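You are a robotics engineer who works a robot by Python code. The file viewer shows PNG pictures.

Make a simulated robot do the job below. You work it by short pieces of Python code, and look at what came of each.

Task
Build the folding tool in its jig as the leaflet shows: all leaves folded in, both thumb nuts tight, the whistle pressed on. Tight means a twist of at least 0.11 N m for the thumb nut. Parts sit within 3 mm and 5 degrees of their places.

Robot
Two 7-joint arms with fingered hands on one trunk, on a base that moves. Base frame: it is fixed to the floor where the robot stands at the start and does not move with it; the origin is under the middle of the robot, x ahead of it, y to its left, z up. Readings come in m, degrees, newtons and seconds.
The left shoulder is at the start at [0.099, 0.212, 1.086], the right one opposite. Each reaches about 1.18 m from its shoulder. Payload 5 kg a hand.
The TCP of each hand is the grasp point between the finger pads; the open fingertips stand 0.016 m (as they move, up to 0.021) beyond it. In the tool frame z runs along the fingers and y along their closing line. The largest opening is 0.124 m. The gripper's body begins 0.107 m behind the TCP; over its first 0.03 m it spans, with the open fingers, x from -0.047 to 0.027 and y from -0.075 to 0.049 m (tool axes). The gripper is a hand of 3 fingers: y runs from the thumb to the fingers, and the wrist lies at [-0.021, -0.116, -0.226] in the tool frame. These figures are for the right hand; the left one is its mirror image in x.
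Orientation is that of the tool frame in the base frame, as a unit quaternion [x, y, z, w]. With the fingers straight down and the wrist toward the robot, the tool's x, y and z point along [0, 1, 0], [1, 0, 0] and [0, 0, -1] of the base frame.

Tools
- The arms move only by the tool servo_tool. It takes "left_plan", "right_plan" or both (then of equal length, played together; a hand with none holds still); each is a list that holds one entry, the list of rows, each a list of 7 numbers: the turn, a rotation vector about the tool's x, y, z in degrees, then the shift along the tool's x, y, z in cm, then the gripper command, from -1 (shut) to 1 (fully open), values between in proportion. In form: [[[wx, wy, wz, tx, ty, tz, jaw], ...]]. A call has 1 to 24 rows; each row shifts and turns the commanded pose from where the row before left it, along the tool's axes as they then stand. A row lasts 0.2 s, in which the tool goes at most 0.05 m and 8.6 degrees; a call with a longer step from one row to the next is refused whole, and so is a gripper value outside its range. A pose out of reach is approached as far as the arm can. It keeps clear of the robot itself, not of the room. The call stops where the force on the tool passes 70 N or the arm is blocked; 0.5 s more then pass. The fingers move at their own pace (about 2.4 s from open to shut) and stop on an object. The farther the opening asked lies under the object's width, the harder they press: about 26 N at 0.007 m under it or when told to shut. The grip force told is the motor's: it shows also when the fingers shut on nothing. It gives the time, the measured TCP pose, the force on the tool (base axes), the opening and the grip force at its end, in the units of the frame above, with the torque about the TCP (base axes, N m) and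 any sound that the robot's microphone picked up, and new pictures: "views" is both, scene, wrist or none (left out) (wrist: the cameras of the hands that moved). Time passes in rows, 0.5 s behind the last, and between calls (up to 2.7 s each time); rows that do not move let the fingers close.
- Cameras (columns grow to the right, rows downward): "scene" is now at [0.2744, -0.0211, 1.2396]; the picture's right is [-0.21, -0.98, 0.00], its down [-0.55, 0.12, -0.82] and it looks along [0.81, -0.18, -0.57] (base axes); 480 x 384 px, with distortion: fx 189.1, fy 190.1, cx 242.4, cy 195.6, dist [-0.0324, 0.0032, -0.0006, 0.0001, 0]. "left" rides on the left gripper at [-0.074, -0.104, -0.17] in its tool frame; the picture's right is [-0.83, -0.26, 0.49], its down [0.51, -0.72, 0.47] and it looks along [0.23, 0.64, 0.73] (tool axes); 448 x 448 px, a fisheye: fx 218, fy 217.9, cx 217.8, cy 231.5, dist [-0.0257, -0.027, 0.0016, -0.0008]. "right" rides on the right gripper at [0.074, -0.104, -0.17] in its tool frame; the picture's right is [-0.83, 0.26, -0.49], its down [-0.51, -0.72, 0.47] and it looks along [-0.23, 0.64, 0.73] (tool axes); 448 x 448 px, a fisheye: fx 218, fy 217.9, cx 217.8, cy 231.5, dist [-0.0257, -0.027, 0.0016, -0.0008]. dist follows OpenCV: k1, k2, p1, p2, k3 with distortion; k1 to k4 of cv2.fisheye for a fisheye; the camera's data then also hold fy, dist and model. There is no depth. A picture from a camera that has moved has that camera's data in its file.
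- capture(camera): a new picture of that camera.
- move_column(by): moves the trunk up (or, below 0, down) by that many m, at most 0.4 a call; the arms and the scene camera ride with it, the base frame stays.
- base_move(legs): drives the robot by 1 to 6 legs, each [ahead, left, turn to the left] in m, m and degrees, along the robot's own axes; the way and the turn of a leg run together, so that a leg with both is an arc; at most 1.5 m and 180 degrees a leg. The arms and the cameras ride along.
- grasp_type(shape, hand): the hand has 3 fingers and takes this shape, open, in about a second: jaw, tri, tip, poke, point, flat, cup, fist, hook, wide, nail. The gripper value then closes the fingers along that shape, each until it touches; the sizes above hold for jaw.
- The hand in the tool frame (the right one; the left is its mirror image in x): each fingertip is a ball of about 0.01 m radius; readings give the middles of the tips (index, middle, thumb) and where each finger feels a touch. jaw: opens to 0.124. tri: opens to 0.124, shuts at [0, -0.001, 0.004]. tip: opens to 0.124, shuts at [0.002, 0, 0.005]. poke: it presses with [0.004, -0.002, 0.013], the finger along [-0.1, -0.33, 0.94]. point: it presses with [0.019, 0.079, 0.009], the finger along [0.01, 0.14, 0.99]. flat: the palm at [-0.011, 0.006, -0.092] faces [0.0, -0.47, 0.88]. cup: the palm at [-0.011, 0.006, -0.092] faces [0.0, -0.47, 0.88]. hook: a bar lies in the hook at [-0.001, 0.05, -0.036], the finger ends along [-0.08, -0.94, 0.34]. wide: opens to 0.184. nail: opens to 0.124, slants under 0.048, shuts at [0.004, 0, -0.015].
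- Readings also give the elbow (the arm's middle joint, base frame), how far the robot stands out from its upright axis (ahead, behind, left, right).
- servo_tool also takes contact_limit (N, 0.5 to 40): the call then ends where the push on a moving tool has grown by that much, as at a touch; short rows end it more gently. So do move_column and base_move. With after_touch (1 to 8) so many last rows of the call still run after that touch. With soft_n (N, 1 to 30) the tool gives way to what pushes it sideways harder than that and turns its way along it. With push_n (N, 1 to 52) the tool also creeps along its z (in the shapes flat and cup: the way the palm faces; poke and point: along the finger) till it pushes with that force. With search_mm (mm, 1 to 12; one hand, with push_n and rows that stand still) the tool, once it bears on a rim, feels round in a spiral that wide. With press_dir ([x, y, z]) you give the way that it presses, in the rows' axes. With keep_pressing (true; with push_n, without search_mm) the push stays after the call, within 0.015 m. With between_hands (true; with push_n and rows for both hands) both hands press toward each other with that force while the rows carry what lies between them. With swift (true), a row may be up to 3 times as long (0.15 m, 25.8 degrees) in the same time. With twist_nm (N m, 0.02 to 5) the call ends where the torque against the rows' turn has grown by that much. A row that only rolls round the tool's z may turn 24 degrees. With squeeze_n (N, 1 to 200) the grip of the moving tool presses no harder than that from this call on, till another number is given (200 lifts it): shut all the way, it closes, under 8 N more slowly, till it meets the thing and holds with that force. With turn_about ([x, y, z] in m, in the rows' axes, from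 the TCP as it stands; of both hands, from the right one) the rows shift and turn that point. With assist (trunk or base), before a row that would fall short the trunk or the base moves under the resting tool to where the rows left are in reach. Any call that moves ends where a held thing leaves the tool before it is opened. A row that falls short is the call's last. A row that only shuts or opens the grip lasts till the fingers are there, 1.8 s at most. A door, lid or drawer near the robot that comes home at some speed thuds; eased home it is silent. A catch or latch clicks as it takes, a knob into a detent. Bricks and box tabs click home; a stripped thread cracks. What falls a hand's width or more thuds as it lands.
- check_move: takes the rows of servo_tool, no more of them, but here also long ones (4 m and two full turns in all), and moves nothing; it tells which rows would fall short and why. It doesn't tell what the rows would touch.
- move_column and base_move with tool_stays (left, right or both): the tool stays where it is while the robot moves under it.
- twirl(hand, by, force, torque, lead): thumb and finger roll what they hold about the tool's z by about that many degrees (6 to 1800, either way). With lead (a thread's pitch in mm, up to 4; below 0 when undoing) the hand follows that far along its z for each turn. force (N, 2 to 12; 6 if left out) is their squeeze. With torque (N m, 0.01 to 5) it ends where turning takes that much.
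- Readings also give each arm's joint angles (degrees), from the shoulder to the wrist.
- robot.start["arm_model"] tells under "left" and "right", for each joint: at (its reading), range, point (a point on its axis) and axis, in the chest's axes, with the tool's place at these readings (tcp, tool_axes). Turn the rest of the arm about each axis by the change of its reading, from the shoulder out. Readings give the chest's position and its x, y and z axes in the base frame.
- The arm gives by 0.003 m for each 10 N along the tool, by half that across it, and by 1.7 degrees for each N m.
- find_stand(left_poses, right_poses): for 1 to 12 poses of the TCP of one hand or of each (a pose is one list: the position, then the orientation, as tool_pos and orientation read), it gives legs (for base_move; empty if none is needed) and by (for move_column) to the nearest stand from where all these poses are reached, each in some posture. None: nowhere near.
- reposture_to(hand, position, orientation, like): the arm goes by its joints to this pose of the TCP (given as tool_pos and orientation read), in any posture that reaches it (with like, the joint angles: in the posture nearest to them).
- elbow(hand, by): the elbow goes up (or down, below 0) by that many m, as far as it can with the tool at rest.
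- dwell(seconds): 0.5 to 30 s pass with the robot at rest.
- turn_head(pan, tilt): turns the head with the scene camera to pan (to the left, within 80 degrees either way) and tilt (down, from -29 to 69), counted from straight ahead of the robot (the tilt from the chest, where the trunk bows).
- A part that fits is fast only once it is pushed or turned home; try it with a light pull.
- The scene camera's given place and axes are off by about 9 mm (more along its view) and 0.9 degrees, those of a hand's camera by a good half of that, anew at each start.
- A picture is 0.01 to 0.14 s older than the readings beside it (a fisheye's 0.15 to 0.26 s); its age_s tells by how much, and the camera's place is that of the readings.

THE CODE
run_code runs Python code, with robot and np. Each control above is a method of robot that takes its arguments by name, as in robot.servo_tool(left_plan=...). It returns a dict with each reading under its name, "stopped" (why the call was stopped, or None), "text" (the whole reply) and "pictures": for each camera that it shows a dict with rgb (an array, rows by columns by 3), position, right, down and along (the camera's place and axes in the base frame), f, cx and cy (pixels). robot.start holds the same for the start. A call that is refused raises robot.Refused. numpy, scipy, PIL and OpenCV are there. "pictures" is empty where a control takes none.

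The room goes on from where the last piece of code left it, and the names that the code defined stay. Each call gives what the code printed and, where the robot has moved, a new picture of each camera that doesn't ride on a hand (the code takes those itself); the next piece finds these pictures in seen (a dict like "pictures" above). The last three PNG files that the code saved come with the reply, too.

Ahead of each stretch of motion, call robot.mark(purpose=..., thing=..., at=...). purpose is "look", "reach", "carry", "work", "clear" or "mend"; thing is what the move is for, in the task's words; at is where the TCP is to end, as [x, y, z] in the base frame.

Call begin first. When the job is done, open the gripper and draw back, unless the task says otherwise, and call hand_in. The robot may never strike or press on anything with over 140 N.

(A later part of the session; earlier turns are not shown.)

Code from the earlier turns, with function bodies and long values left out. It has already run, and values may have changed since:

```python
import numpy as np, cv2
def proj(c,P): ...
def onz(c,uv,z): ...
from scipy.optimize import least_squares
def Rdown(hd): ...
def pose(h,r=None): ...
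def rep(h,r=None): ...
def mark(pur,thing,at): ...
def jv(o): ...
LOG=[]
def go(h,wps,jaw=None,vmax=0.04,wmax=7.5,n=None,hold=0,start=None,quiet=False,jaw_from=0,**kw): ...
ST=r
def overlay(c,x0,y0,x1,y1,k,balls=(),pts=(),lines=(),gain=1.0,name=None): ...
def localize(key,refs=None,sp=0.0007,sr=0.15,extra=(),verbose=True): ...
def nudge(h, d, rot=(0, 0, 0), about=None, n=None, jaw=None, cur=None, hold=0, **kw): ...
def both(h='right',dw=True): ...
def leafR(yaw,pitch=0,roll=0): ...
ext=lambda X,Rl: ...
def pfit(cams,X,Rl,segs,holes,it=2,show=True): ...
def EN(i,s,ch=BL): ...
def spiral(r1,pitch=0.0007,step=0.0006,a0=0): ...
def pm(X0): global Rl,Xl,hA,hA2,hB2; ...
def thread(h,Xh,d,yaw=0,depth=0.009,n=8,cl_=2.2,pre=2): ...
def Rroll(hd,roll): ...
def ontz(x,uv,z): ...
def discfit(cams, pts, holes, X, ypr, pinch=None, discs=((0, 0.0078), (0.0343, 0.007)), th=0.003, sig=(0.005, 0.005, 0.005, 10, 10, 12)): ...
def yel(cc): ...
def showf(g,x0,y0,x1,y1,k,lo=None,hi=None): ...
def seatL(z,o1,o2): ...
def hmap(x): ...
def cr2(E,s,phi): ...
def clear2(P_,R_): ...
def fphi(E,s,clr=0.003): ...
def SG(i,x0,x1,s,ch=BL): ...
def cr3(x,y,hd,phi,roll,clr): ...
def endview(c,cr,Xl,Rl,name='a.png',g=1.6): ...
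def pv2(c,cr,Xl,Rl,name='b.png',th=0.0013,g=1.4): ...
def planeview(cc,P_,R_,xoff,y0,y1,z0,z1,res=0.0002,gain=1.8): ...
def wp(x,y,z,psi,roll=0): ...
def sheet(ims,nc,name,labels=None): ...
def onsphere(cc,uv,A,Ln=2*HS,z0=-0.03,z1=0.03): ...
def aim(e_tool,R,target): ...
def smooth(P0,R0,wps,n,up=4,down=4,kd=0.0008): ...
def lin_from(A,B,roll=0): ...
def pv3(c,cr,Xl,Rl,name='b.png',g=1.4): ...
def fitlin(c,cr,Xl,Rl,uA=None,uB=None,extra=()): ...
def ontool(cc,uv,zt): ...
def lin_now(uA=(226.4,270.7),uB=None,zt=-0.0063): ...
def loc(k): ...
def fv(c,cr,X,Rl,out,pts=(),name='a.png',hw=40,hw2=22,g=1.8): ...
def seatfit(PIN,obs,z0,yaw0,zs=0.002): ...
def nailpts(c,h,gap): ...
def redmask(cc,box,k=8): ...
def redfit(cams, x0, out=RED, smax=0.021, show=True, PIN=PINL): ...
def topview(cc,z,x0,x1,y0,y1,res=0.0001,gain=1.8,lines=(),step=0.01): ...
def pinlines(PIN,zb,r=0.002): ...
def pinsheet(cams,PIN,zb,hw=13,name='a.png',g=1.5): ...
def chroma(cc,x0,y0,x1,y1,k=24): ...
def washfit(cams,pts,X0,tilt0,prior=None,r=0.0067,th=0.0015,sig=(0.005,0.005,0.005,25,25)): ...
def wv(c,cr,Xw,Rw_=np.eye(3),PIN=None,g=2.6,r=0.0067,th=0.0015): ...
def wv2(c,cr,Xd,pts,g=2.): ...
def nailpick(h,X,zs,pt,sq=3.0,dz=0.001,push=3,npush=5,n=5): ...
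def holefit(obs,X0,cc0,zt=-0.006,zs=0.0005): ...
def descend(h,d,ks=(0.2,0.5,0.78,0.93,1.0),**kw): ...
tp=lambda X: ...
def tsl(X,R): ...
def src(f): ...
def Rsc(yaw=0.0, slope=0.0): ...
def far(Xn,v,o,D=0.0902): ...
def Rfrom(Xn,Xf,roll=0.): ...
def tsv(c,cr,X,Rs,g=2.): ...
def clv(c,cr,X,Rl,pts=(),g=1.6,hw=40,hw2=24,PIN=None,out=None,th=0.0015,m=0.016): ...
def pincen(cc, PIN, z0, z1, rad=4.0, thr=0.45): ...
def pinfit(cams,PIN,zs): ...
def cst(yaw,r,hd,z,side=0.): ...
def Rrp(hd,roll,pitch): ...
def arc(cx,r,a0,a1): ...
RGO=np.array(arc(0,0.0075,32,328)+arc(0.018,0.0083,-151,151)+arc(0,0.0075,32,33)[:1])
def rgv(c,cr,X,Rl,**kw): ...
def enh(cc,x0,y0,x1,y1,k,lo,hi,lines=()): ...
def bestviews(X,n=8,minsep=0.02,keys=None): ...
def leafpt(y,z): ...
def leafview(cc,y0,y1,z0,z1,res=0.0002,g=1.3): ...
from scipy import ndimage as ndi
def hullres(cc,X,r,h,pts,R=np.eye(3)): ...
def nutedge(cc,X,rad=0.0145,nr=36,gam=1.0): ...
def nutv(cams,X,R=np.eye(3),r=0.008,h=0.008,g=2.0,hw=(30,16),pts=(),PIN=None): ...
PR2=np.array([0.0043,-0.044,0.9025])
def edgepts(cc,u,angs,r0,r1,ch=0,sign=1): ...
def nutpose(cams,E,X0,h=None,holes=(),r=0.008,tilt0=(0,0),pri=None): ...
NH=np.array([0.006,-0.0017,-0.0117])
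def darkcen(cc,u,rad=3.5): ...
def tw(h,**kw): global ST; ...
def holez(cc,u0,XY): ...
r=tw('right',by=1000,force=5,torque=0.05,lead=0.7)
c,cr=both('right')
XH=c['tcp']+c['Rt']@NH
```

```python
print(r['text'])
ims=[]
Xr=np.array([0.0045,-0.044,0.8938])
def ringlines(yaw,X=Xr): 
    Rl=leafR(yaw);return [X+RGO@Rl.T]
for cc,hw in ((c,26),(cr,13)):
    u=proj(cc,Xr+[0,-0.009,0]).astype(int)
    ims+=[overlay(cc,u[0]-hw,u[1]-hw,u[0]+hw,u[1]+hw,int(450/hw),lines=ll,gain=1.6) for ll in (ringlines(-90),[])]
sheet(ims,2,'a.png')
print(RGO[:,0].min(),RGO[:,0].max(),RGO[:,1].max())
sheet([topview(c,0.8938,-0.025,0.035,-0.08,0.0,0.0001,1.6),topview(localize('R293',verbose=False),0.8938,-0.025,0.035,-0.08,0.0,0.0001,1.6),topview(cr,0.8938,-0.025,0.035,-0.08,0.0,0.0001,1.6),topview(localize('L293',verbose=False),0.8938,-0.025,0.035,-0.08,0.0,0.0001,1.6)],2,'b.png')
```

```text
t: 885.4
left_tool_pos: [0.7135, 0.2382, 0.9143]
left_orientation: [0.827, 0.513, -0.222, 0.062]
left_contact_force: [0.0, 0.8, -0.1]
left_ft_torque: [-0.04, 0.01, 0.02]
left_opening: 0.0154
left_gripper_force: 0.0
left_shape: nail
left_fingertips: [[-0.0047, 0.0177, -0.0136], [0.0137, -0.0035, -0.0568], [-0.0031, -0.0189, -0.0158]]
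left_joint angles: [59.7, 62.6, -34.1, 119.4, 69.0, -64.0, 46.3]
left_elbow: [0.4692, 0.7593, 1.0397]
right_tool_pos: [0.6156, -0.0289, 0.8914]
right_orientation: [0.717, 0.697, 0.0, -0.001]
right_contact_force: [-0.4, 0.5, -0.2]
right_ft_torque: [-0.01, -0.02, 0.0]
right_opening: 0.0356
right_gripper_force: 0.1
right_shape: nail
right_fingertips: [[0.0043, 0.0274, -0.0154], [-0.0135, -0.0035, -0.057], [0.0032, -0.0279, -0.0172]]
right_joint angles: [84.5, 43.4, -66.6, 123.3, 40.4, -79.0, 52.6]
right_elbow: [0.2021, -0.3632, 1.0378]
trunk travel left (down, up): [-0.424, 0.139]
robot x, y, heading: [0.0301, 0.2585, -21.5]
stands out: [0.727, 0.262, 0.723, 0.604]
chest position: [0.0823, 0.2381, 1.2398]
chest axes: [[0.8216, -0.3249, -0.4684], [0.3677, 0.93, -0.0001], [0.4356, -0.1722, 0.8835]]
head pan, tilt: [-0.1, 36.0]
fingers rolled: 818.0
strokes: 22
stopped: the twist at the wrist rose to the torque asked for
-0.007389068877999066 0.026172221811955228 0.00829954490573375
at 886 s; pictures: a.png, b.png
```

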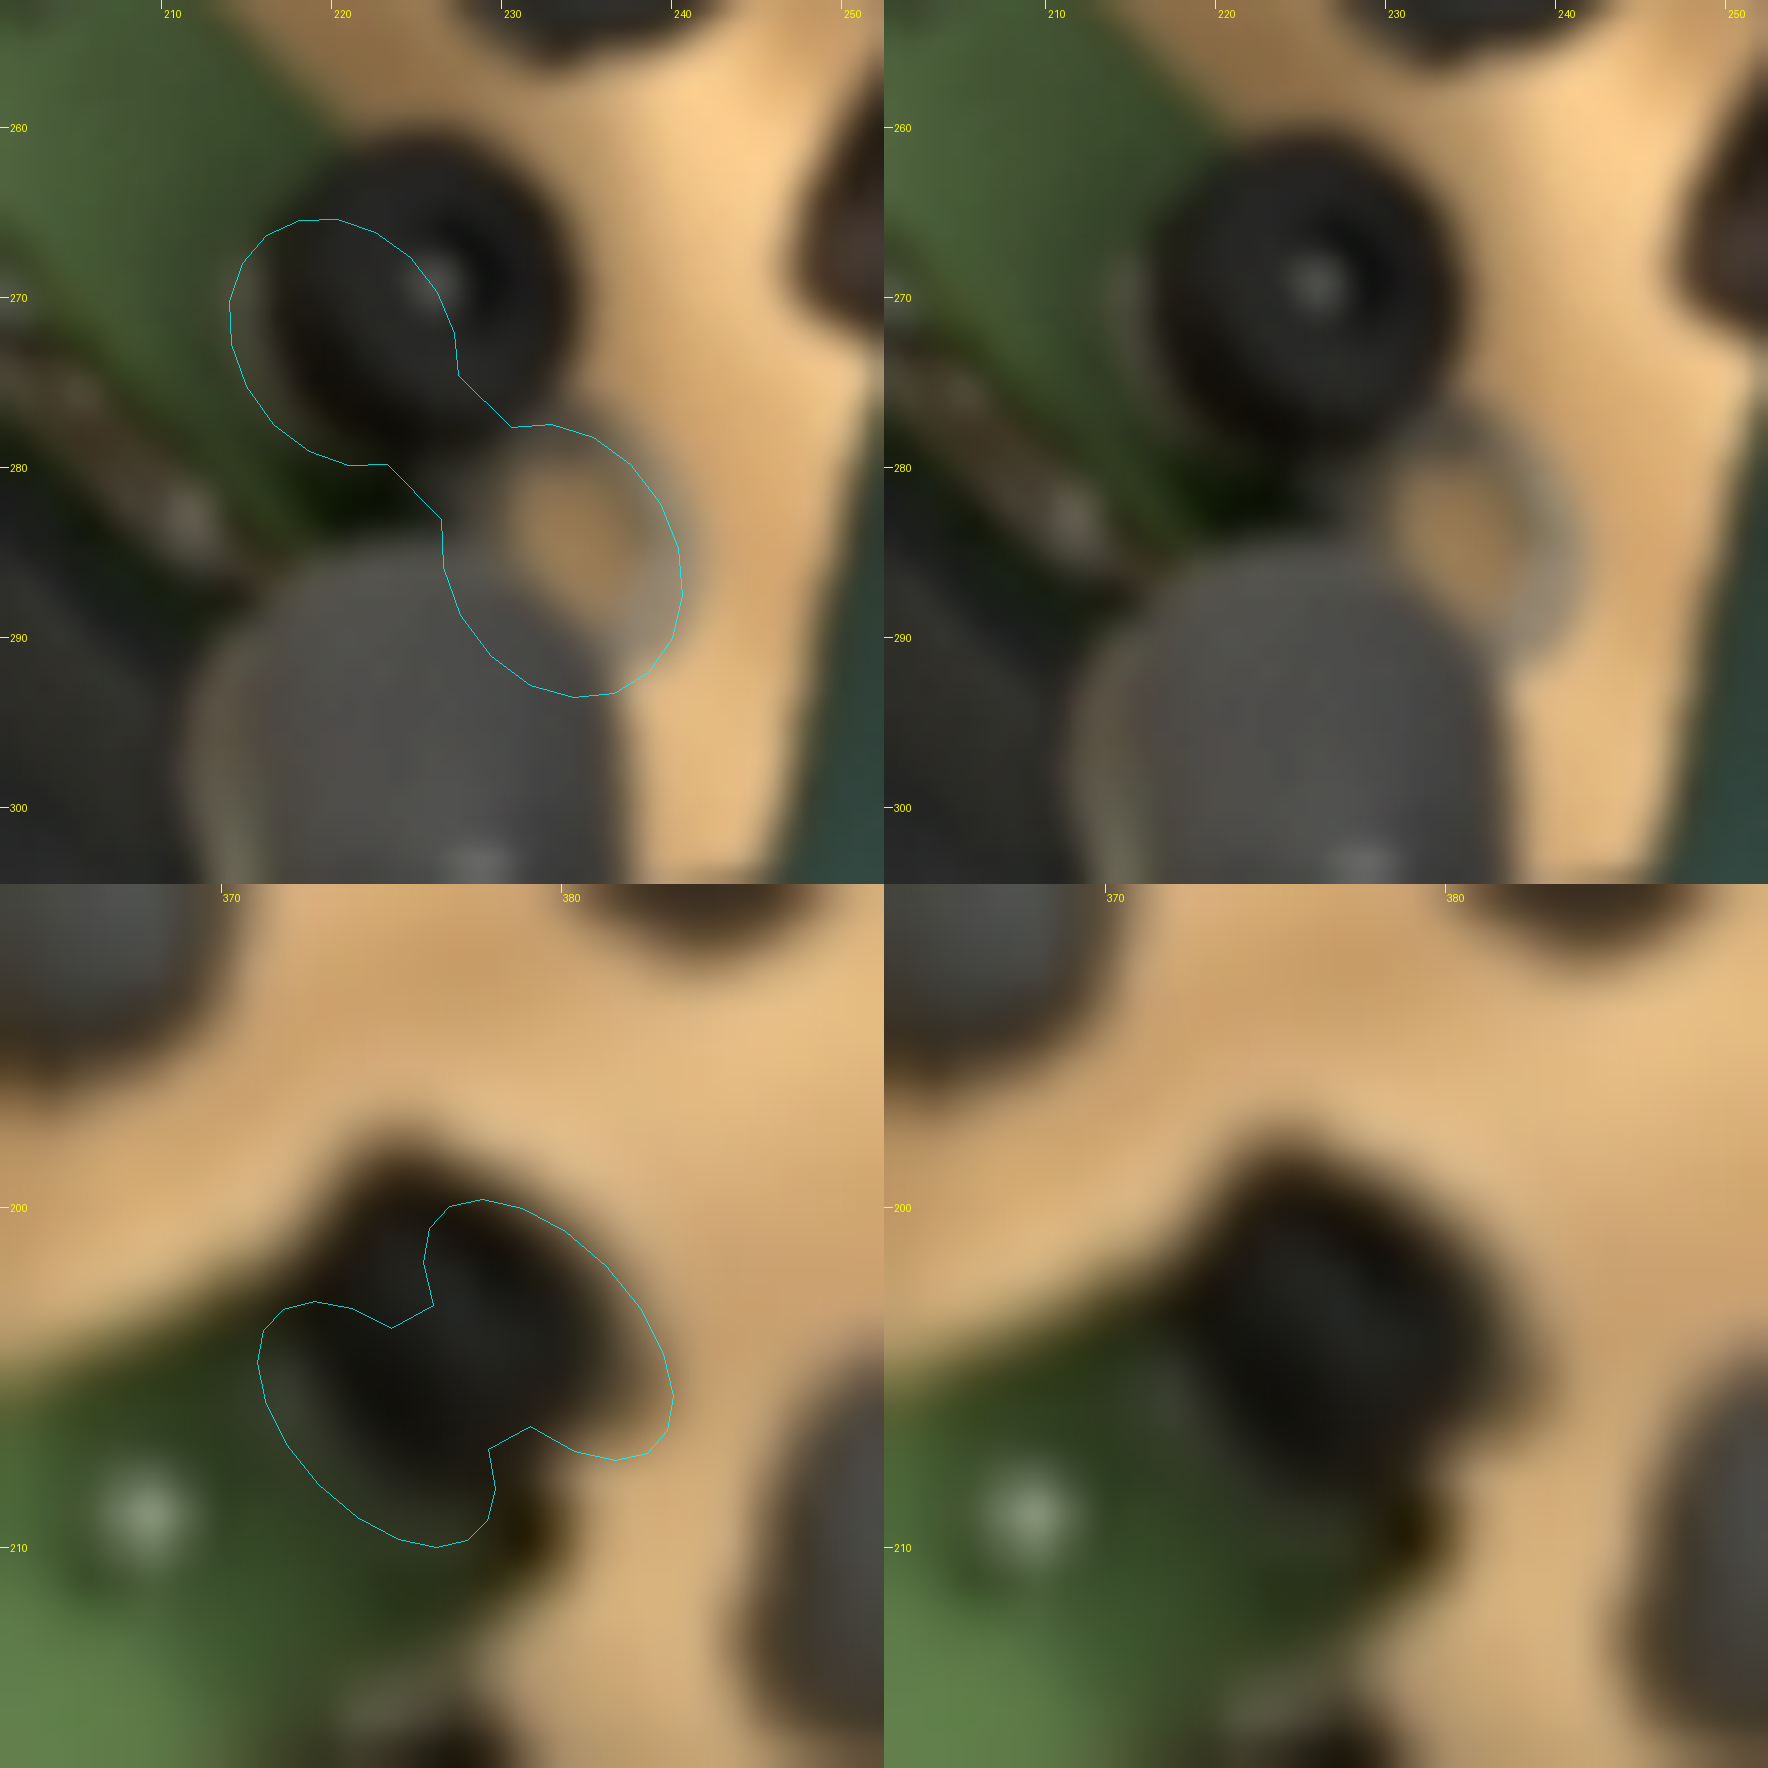

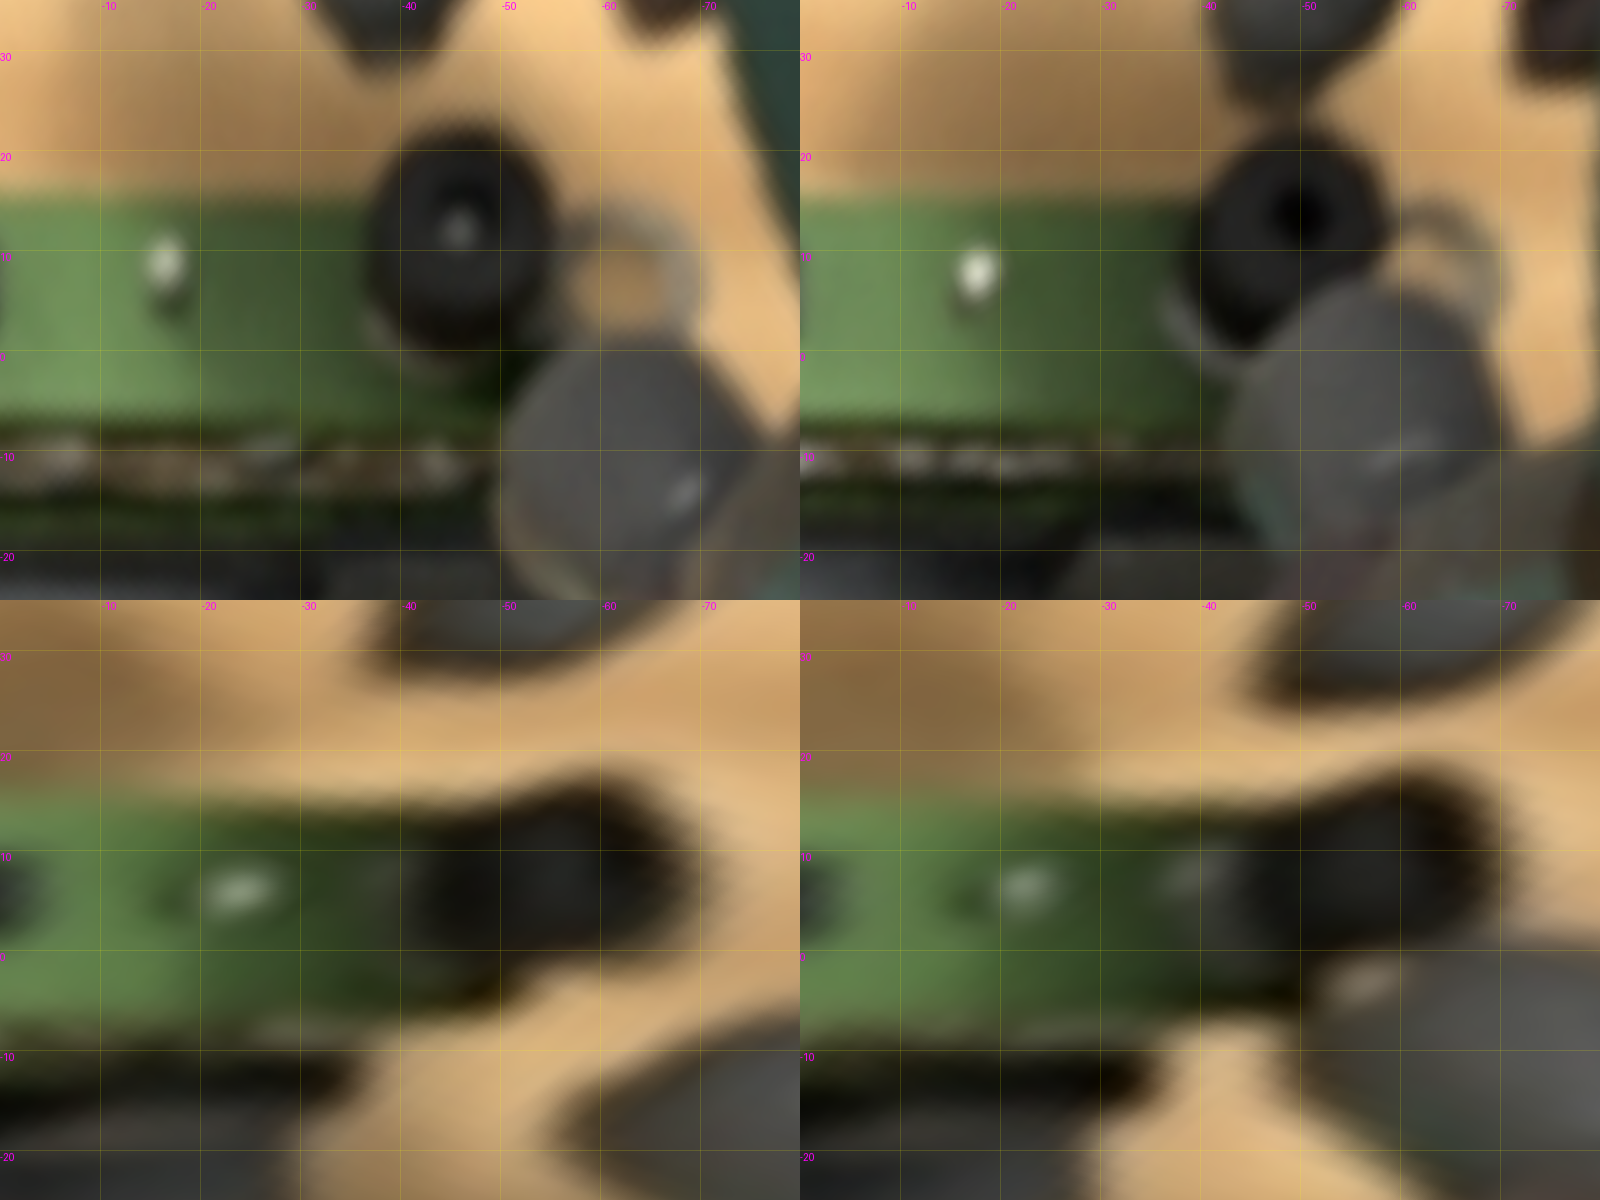

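```python
def circedge(cc,X,r,angs,w_=0.0022,sign=1,chan=lambda im:im[...,0]-im[...,2]):
    S=chan(cc['rgb'].astype(float));o=[]
    for a in np.radians(angs):
        t=np.linspace(r-w_,r+w_,60);Q=X+np.outer(t,[np.cos(a),np.sin(a),0]);q=proj(cc,Q);v=ndi.map_coordinates(S,[q[:,1],q[:,0]],order=3);g=sign*np.gradient(v);i=np.argmax(g)
        if 0<i<59: o.append(q[i])
    return np.array(o)
XL0=np.array([0.006,-0.062,0.8938])
cs={k:localize(k,verbose=False) for k in ('R294','R293','R292','L285','L294')}
EE={}
EE['R294']=(circedge(cs['R294'],XL0,0.0083,np.arange(-125,21,12)),circedge(cs['R294'],XL0,0.005,np.r_[np.arange(-120,121,15)],sign=-1))
EE['R293']=(circedge(cs['R293'],XL0,0.0083,np.arange(-110,1,12)),circedge(cs['R293'],XL0,0.005,np.arange(-80,10,15),sign=-1))
EE['L285']=(circedge(cs['L285'],XL0,0.0083,np.r_[np.arange(-200,21,15)],w_=0.003),np.zeros((0,2)))
EE['L294']=(circedge(cs['L294'],XL0,0.0083,np.r_[np.arange(-200,-120,12)],w_=0.003),np.zeros((0,2)))
for k,(eo,ei) in EE.items():
    for z in (0.8938,0.8948):
        Qo=np.array([onz(cs[k],u,z) for u in eo]);Qi=np.array([onz(cs[k],u,z) for u in ei]).reshape(-1,3)
        f=lambda x:np.r_[(np.linalg.norm(Qo[:,:2]-x[:2],axis=1)-x[2])/3e-4,(np.linalg.norm(Qi[:,:2]-x[:2],axis=1)-x[3])/3e-4,(x[2]-0.0085)/2e-4,(x[3]-0.0048)/3e-4]
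        r_=least_squares(f,[0.006,-0.062,0.0083,0.005],x_scale=1e-3,loss='soft_l1');print(k,z,(r_.x*1000).round(2),np.sqrt(np.mean(r_.fun**2)).round(2),len(Qo),len(Qi))
# scale edges in the same pictures
def greenedges(cc,z,ys):
    im=cc['rgb'].astype(float);S=im[...,1]-0.5*(im[...,0]+im[...,2]);S2=im[...,0];o=[]
    for y in ys:
        xs=np.linspace(0.010,0.021,111);q=proj(cc,np.c_[xs,0*xs+y,0*xs+z]);v=ndi.map_coordinates(S2,[q[:,1],q[:,0]],order=3);far=xs[np.argmax(np.gradient(v))]
        o.append(far)
    return np.round(np.array(o)*1000,1)
for k in cs: print(k,greenedges(cs[k],0.893,[0.04,0.02,0,-0.02,-0.03]))
```

```text
R294 0.8938 [  6.15 -62.05   8.71   4.43] 1.0 13 17
R294 0.8948 [  5.41 -61.75   8.66   4.4 ] 0.99 13 17
R293 0.8938 [  6.93 -61.87   8.67   4.49] 1.01 10 6
R293 0.8948 [  6.29 -61.31   8.66   4.5 ] 1.0 10 6
L285 0.8938 [  6.33 -64.17   8.61   4.8 ] 1.9 15 0
L285 0.8948 [  5.94 -62.72   8.58   4.8 ] 1.87 15 0
L294 0.8938 [  7.14 -62.48   8.52   4.8 ] 0.78 7 0
L294 0.8948 [  6.78 -61.04   8.52   4.8 ] 0.77 7 0
R294 [17.  16.8 16.4 15.9 15.9]
R293 [15.6 15.5 16.  15.7 16.1]
R292 [15.8 15.8 15.7 15.9 16.2]
L285 [15.  15.9 10.  15.2 14.9]
L294 [16.4 10.  10.  15.4 15.3]
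at 886 s; pictures: none, as the robot has not moved
```

```python
cs['R285']=localize('R285',verbose=False);cs['R289']=localize('R289',verbose=False)
XS0=np.array([0.0047,-0.044,0.8938])
grey=lambda im:im[...,2]
for k,angs in (('R285',np.r_[np.arange(-20,200,12)]),('R289',np.arange(40,170,12)),('L285',np.arange(10,190,15))):
    eo=circedge(cs[k],XS0,0.0074,angs,sign=-1,chan=grey,w_=0.0025)
    for z in (0.8938,0.8948):
        Qo=np.array([onz(cs[k],u,z) for u in eo])
        f=lambda x:np.r_[(np.linalg.norm(Qo[:,:2]-x[:2],axis=1)-x[2])/3e-4,(x[2]-0.0075)/3e-4]
        r_=least_squares(f,[0.0045,-0.044,0.0074],x_scale=1e-3,loss='soft_l1');print(k,z,(r_.x*1000).round(2),np.sqrt(np.mean(r_.fun**2)).round(2),len(Qo))
    print(k,greenedges(cs[k],0.893,[0.04,0.02,0,-0.02,-0.03,-0.04]))
print('pin top R294',onz(cs['R294'],(226.1,269.15),0.9025))
ims=[topview(cs[k],0.8943,-0.012,0.024,-0.078,-0.03,0.00006,1.7,lines=[np.array([0.0047,-0.044,0.8943])+RGO@leafR(-90).T],step=0.005) for k in ('R285','R289','R293','R294','L285','L294')]
sheet(ims,2,'a.png')
```

```text
R285 0.8938 [  5.3  -44.99   7.89] 0.63 19
R285 0.8948 [  4.76 -44.7    7.85] 0.62 19
R285 [15.5 15.9 15.6 15.5 15.6 16. ]
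R289 0.8938 [  5.14 -44.52   7.59] 0.37 11
R289 0.8948 [  4.59 -44.15   7.58] 0.36 11
R289 [15.2 15.5 15.6 15.2 15.2 15.3]
L285 0.8938 [  4.38 -44.16   7.16] 0.55 6
L285 0.8948 [  4.   -42.84   7.14] 0.58 6
L285 [15.  15.9 10.  15.2 14.9 15.1]
pin top R294 [ 0.0053 -0.0442  0.9025]
at 886 s; pictures: a.png
```

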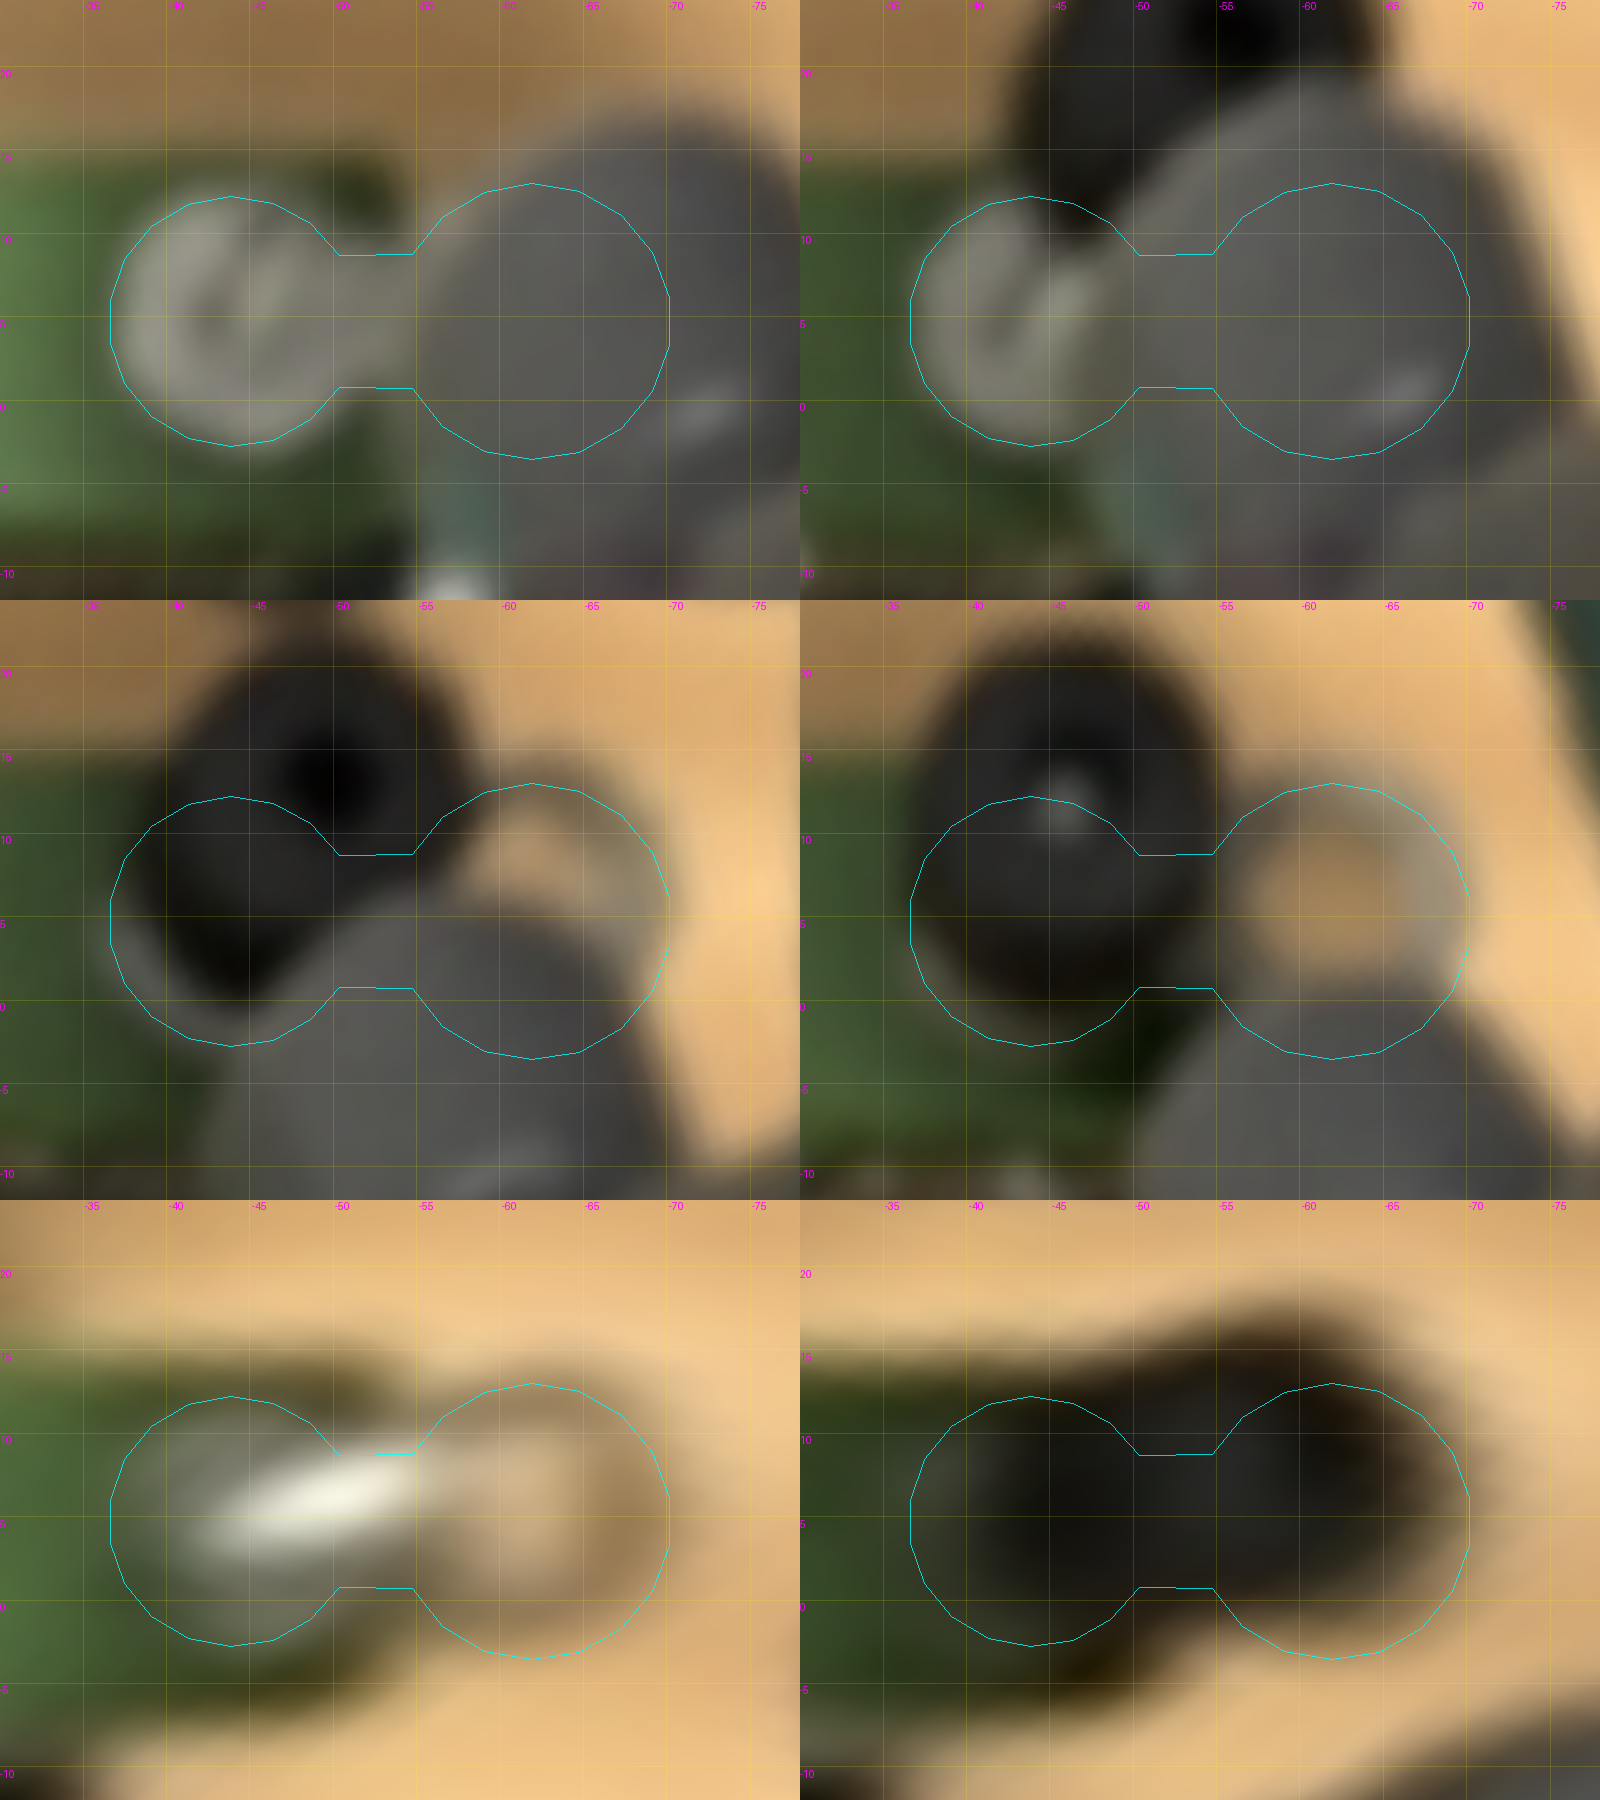

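```python
P0,R0=pose('right');off=c['tcp']-P0;print(off)
Rg=Rdown(0);G=np.array([0.0050,-0.0442,0])-Rg@[0.0048,-0.0012,0];G[2]=0.8897
G-=off*[1,1,0]
mark('work','right thumb nut',G)
r=go('right',[(G,Rg)],n=4,jaw=jv(0.024))
c,cr=both('right');print('axis in tool',((np.array([0.005,-0.0442,0.9045])-c['tcp'])@c['Rt']).round(4))
nutv((c,cr),np.array([0.005,-0.0442,0.901]),h=0.007,g=2.5,hw=(20,12))
```

```text
[ 0.0012  0.0002 -0.0001]
right t 887.2 P [ 0.0064 -0.0492  0.8884] hd -0.0 z [ 0.004  0.002 -1.   ] F [-0.2 -0.7 -0.1] M [-0.007  0.019 -0.03 ] open 0.0254 g 0.0 q [83.4, 38.5, -66.9, 124.0, 31.5, -93.7, 71.2] stop None
   err mm [ 1.3  0.  -1.3] deg [ 0.12 -0.22 -0.01] rows 4
touch None tips [[0.0057, 0.0221, -0.0138], [0.0032, -0.0226, -0.0155]] open 0.0246 meanF [-0.4 -0.1 -0.2]
R295 leaf pts 60 rms 0.11 {'jsL': [-0.0, -0.2], 'nutL': [-0.0, -0.1]} d [0.47 1.34 0.67] [ 0.05  0.05 -0.04] tcp [ 0.0061 -0.0479  0.889 ]
L295 leaf pts 92 rms 0.09 {'jsL': [-0.3, -0.2], 'nutL': [0.1, -0.1]} d [ 1.1  -0.15 -0.22] [0.03 0.04 0.07] tcp [-0.0007  0.2333  0.9139]
axis in tool [ 0.0037 -0.0011 -0.0155]
at 888 s; pictures: scene, a.png
```

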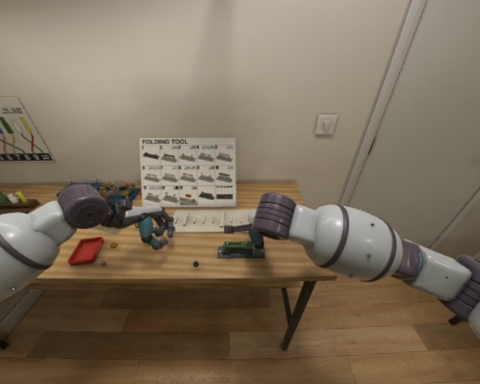

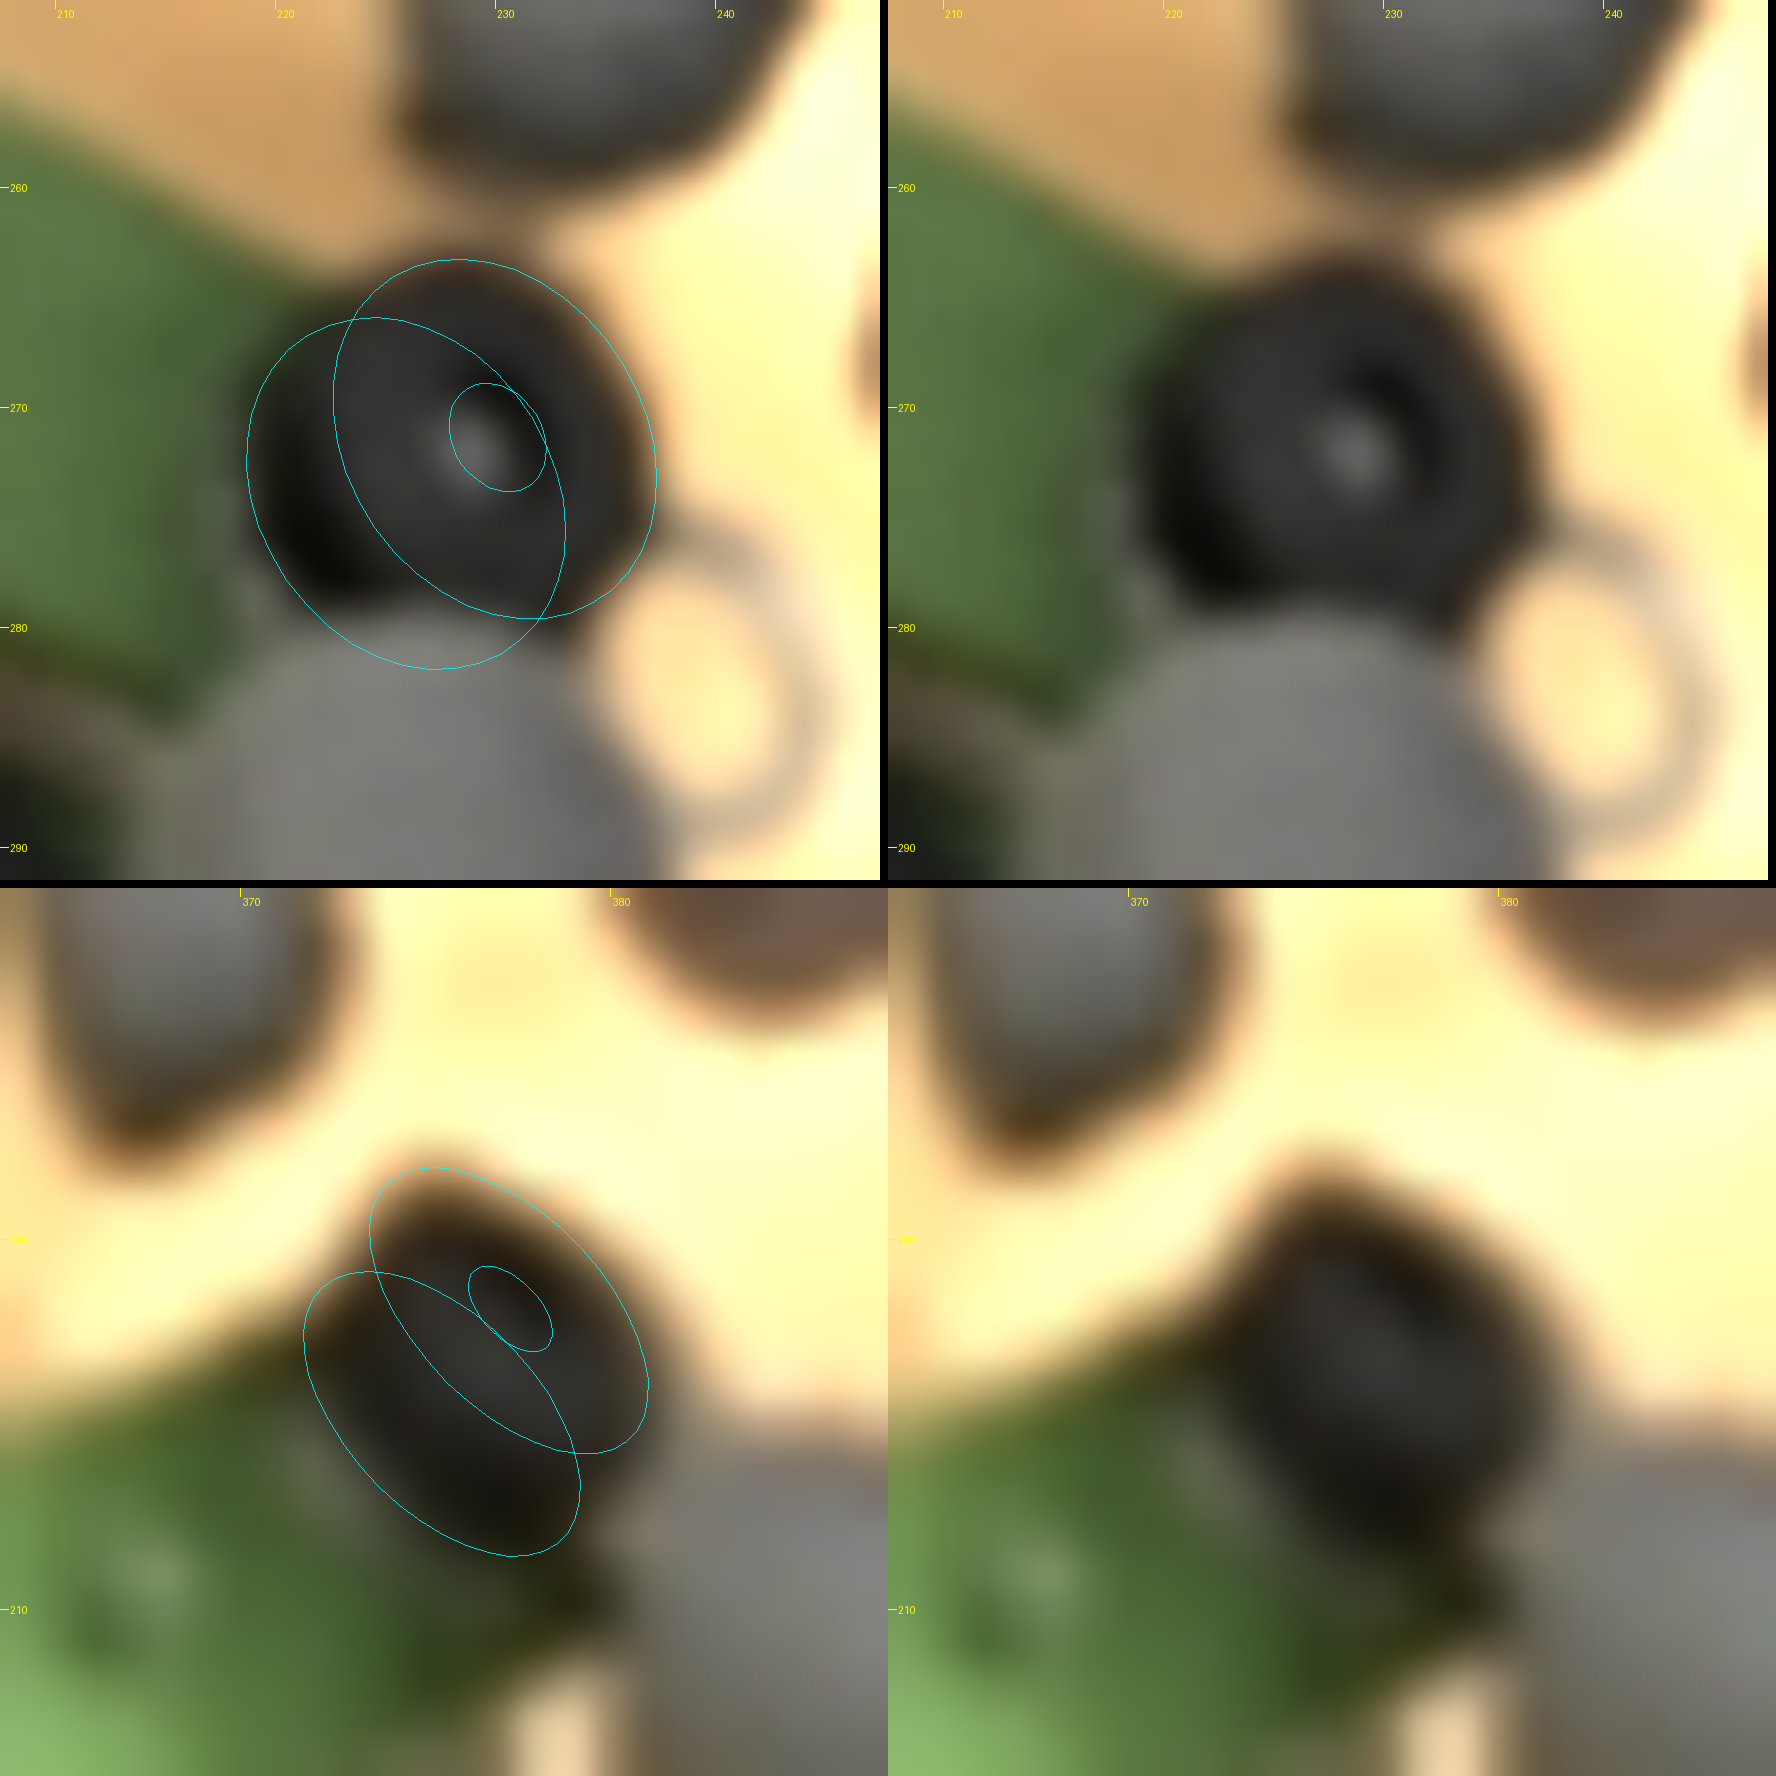

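```python
def loopfit(cc,ao,ai,z=0.8943,X0=XL0):
    eo=circedge(cc,X0,0.0085,ao);ei=circedge(cc,X0,0.0048,ai,sign=-1)
    Qo=np.array([onz(cc,u,z) for u in eo]).reshape(-1,3);Qi=np.array([onz(cc,u,z) for u in ei]).reshape(-1,3)
    f=lambda x:np.r_[(np.linalg.norm(Qo[:,:2]-x[:2],axis=1)-x[2])/3e-4,(np.linalg.norm(Qi[:,:2]-x[:2],axis=1)-x[3])/3e-4,(x[2]-0.0085)/4e-4,(x[3]-0.0048)/4e-4]
    r_=least_squares(f,[X0[0],X0[1],0.0083,0.005],x_scale=1e-3,loss='soft_l1');print('loop',(r_.x*1000).round(2),np.sqrt(np.mean(r_.fun**2)).round(2),len(Qo),len(Qi));return r_.x
loopfit(c,np.arange(-150,1,10),np.arange(-150,81,12))
print(greenedges(c,0.893,[0.04,0.03,0.02,0.01,0,-0.01,-0.02,-0.03]))
print(greenedges(cs['R294'],0.893,[0.04,0.03,0.02,0.01,0,-0.01,-0.02,-0.03]))
print('pin',onz(c,(228.9,272.0),0.9025))
sheet([topview(c,0.8943,-0.015,0.025,-0.08,0.065,0.00008,1.7,lines=[np.array([0.0048,-0.044,0.8943])+RGO@leafR(-90).T],step=0.005),topview(cs['R294'],0.8943,-0.015,0.025,-0.08,0.065,0.00008,1.7,lines=[np.array([0.0048,-0.044,0.8943])+RGO@leafR(-90).T],step=0.005)],1,'a.png')
```

```text
loop [  5.48 -61.16   9.01   4.58] 1.07 16 20
[16.5 16.3 16.4 16.3 15.9 15.9 15.7 15.6]
[17.  16.9 16.8 16.6 16.4 16.  15.9 15.9]
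pin [ 0.0051 -0.0441  0.9025]
at 888 s; pictures: a.png
```

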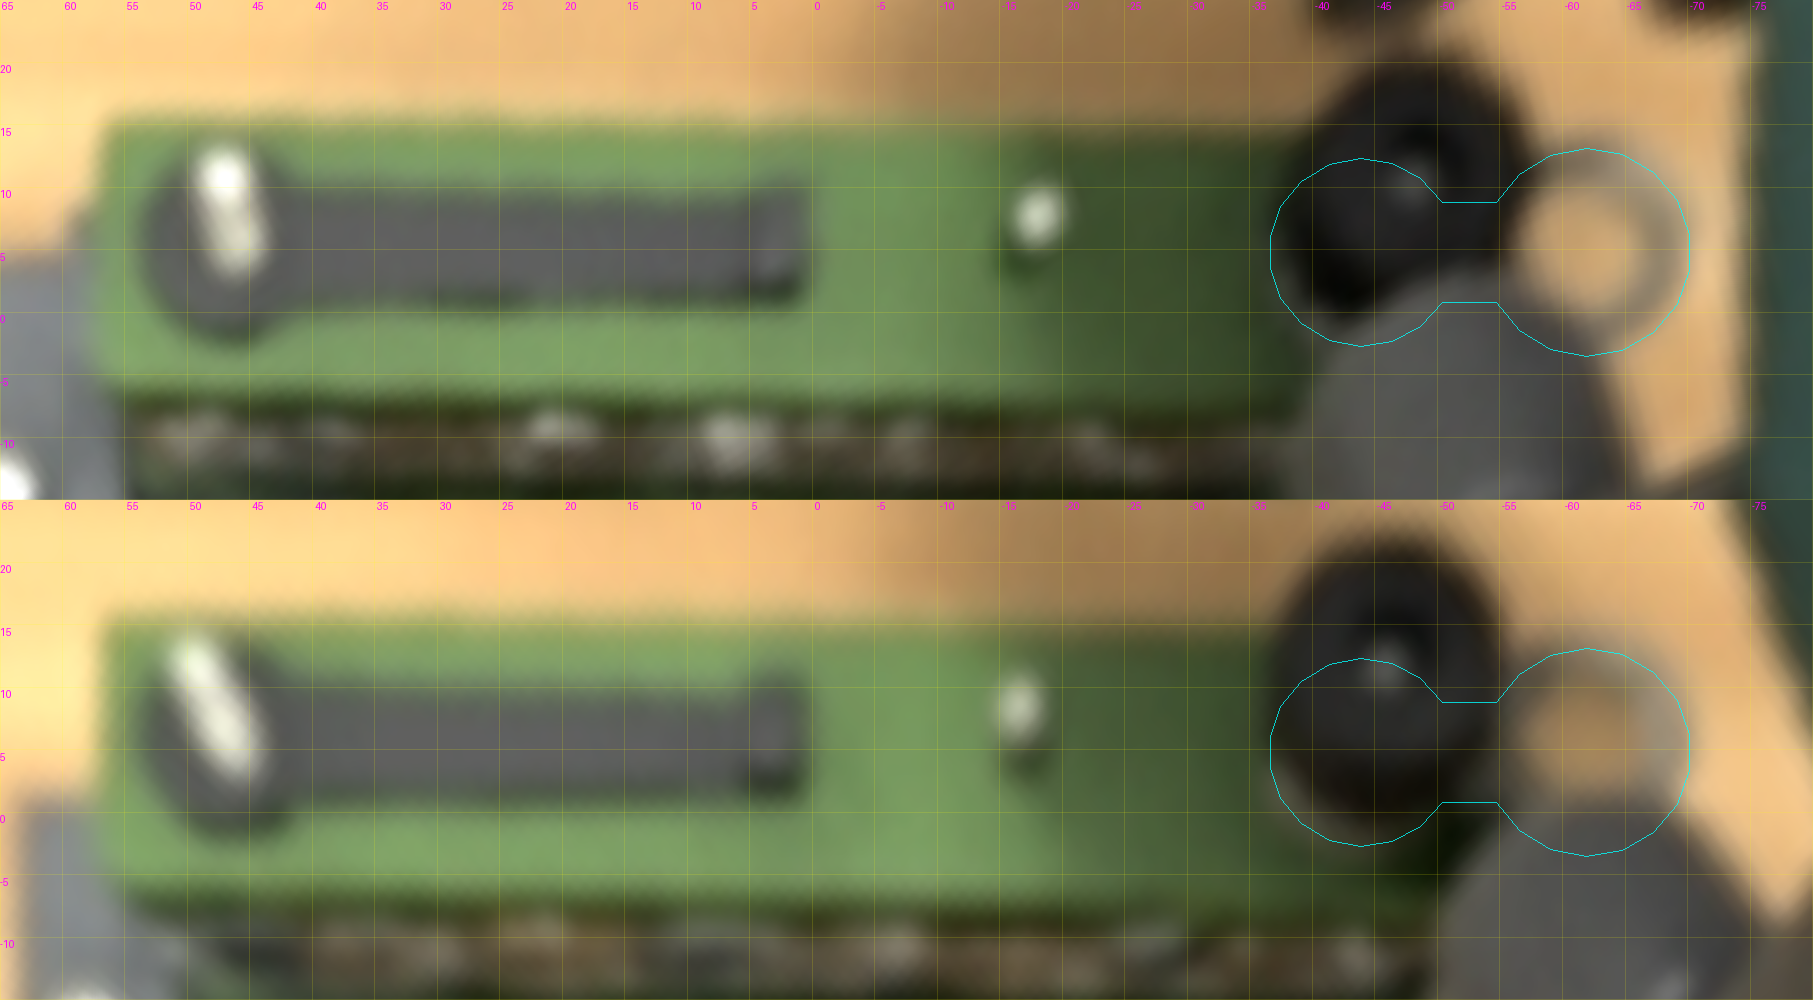

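```python
mark('work','right thumb nut',pose('right')[0])
r=tw('right',by=240,force=10,torque=0.16,lead=0.5)
c,cr=both('right');print('axis in tool',((np.array([0.005,-0.0442,0.9045])-c['tcp'])@c['Rt']).round(4))
nutv((c,cr),np.array([0.005,-0.0442,0.901]),h=0.007,g=2.5,hw=(24,12))
```

```text
right t 944.2 P [ 0.0084 -0.0469  0.8907] hd 20.0 z [ 0.003  0.003 -1.   ] F [ 0.4 -0.3 -0.1] M [ 0.009  0.004 -0.01 ] open 0.0329 g 0.0 q [81.2, 41.7, -62.8, 123.0, 39.0, -80.9, 50.5] stop the twist at the wrist rose to the torque asked for
['fingers rolled: 150.0', 'strokes: 4', 'stopped: the twist at the wrist rose to the torque asked for'] None [[0.0041, 0.0268, -0.0136], [-0.0137, -0.0045, -0.0572], [0.0037, -0.0277, -0.0155]]
touch None tips [[0.0041, 0.0268, -0.0136], [0.0037, -0.0277, -0.0155]] open 0.0329 meanF [-0.2  0.1 -0. ]
R296 leaf pts 64 rms 0.12 {'jsL': [0.0, -0.3], 'nutL': [-0.1, -0.1]} d [0.13 0.6  0.61] [ 0.05  0.12 -0.04] tcp [ 0.0084 -0.0471  0.8906]
L296 leaf pts 92 rms 0.09 {'jsL': [-0.3, -0.2], 'nutL': [0.1, -0.1]} d [ 1.11 -0.09 -0.25] [0.03 0.04 0.08] tcp [-0.0007  0.2332  0.9139]
axis in tool [ 0.0039 -0.0022 -0.0139]
at 945 s; pictures: scene, a.png
```

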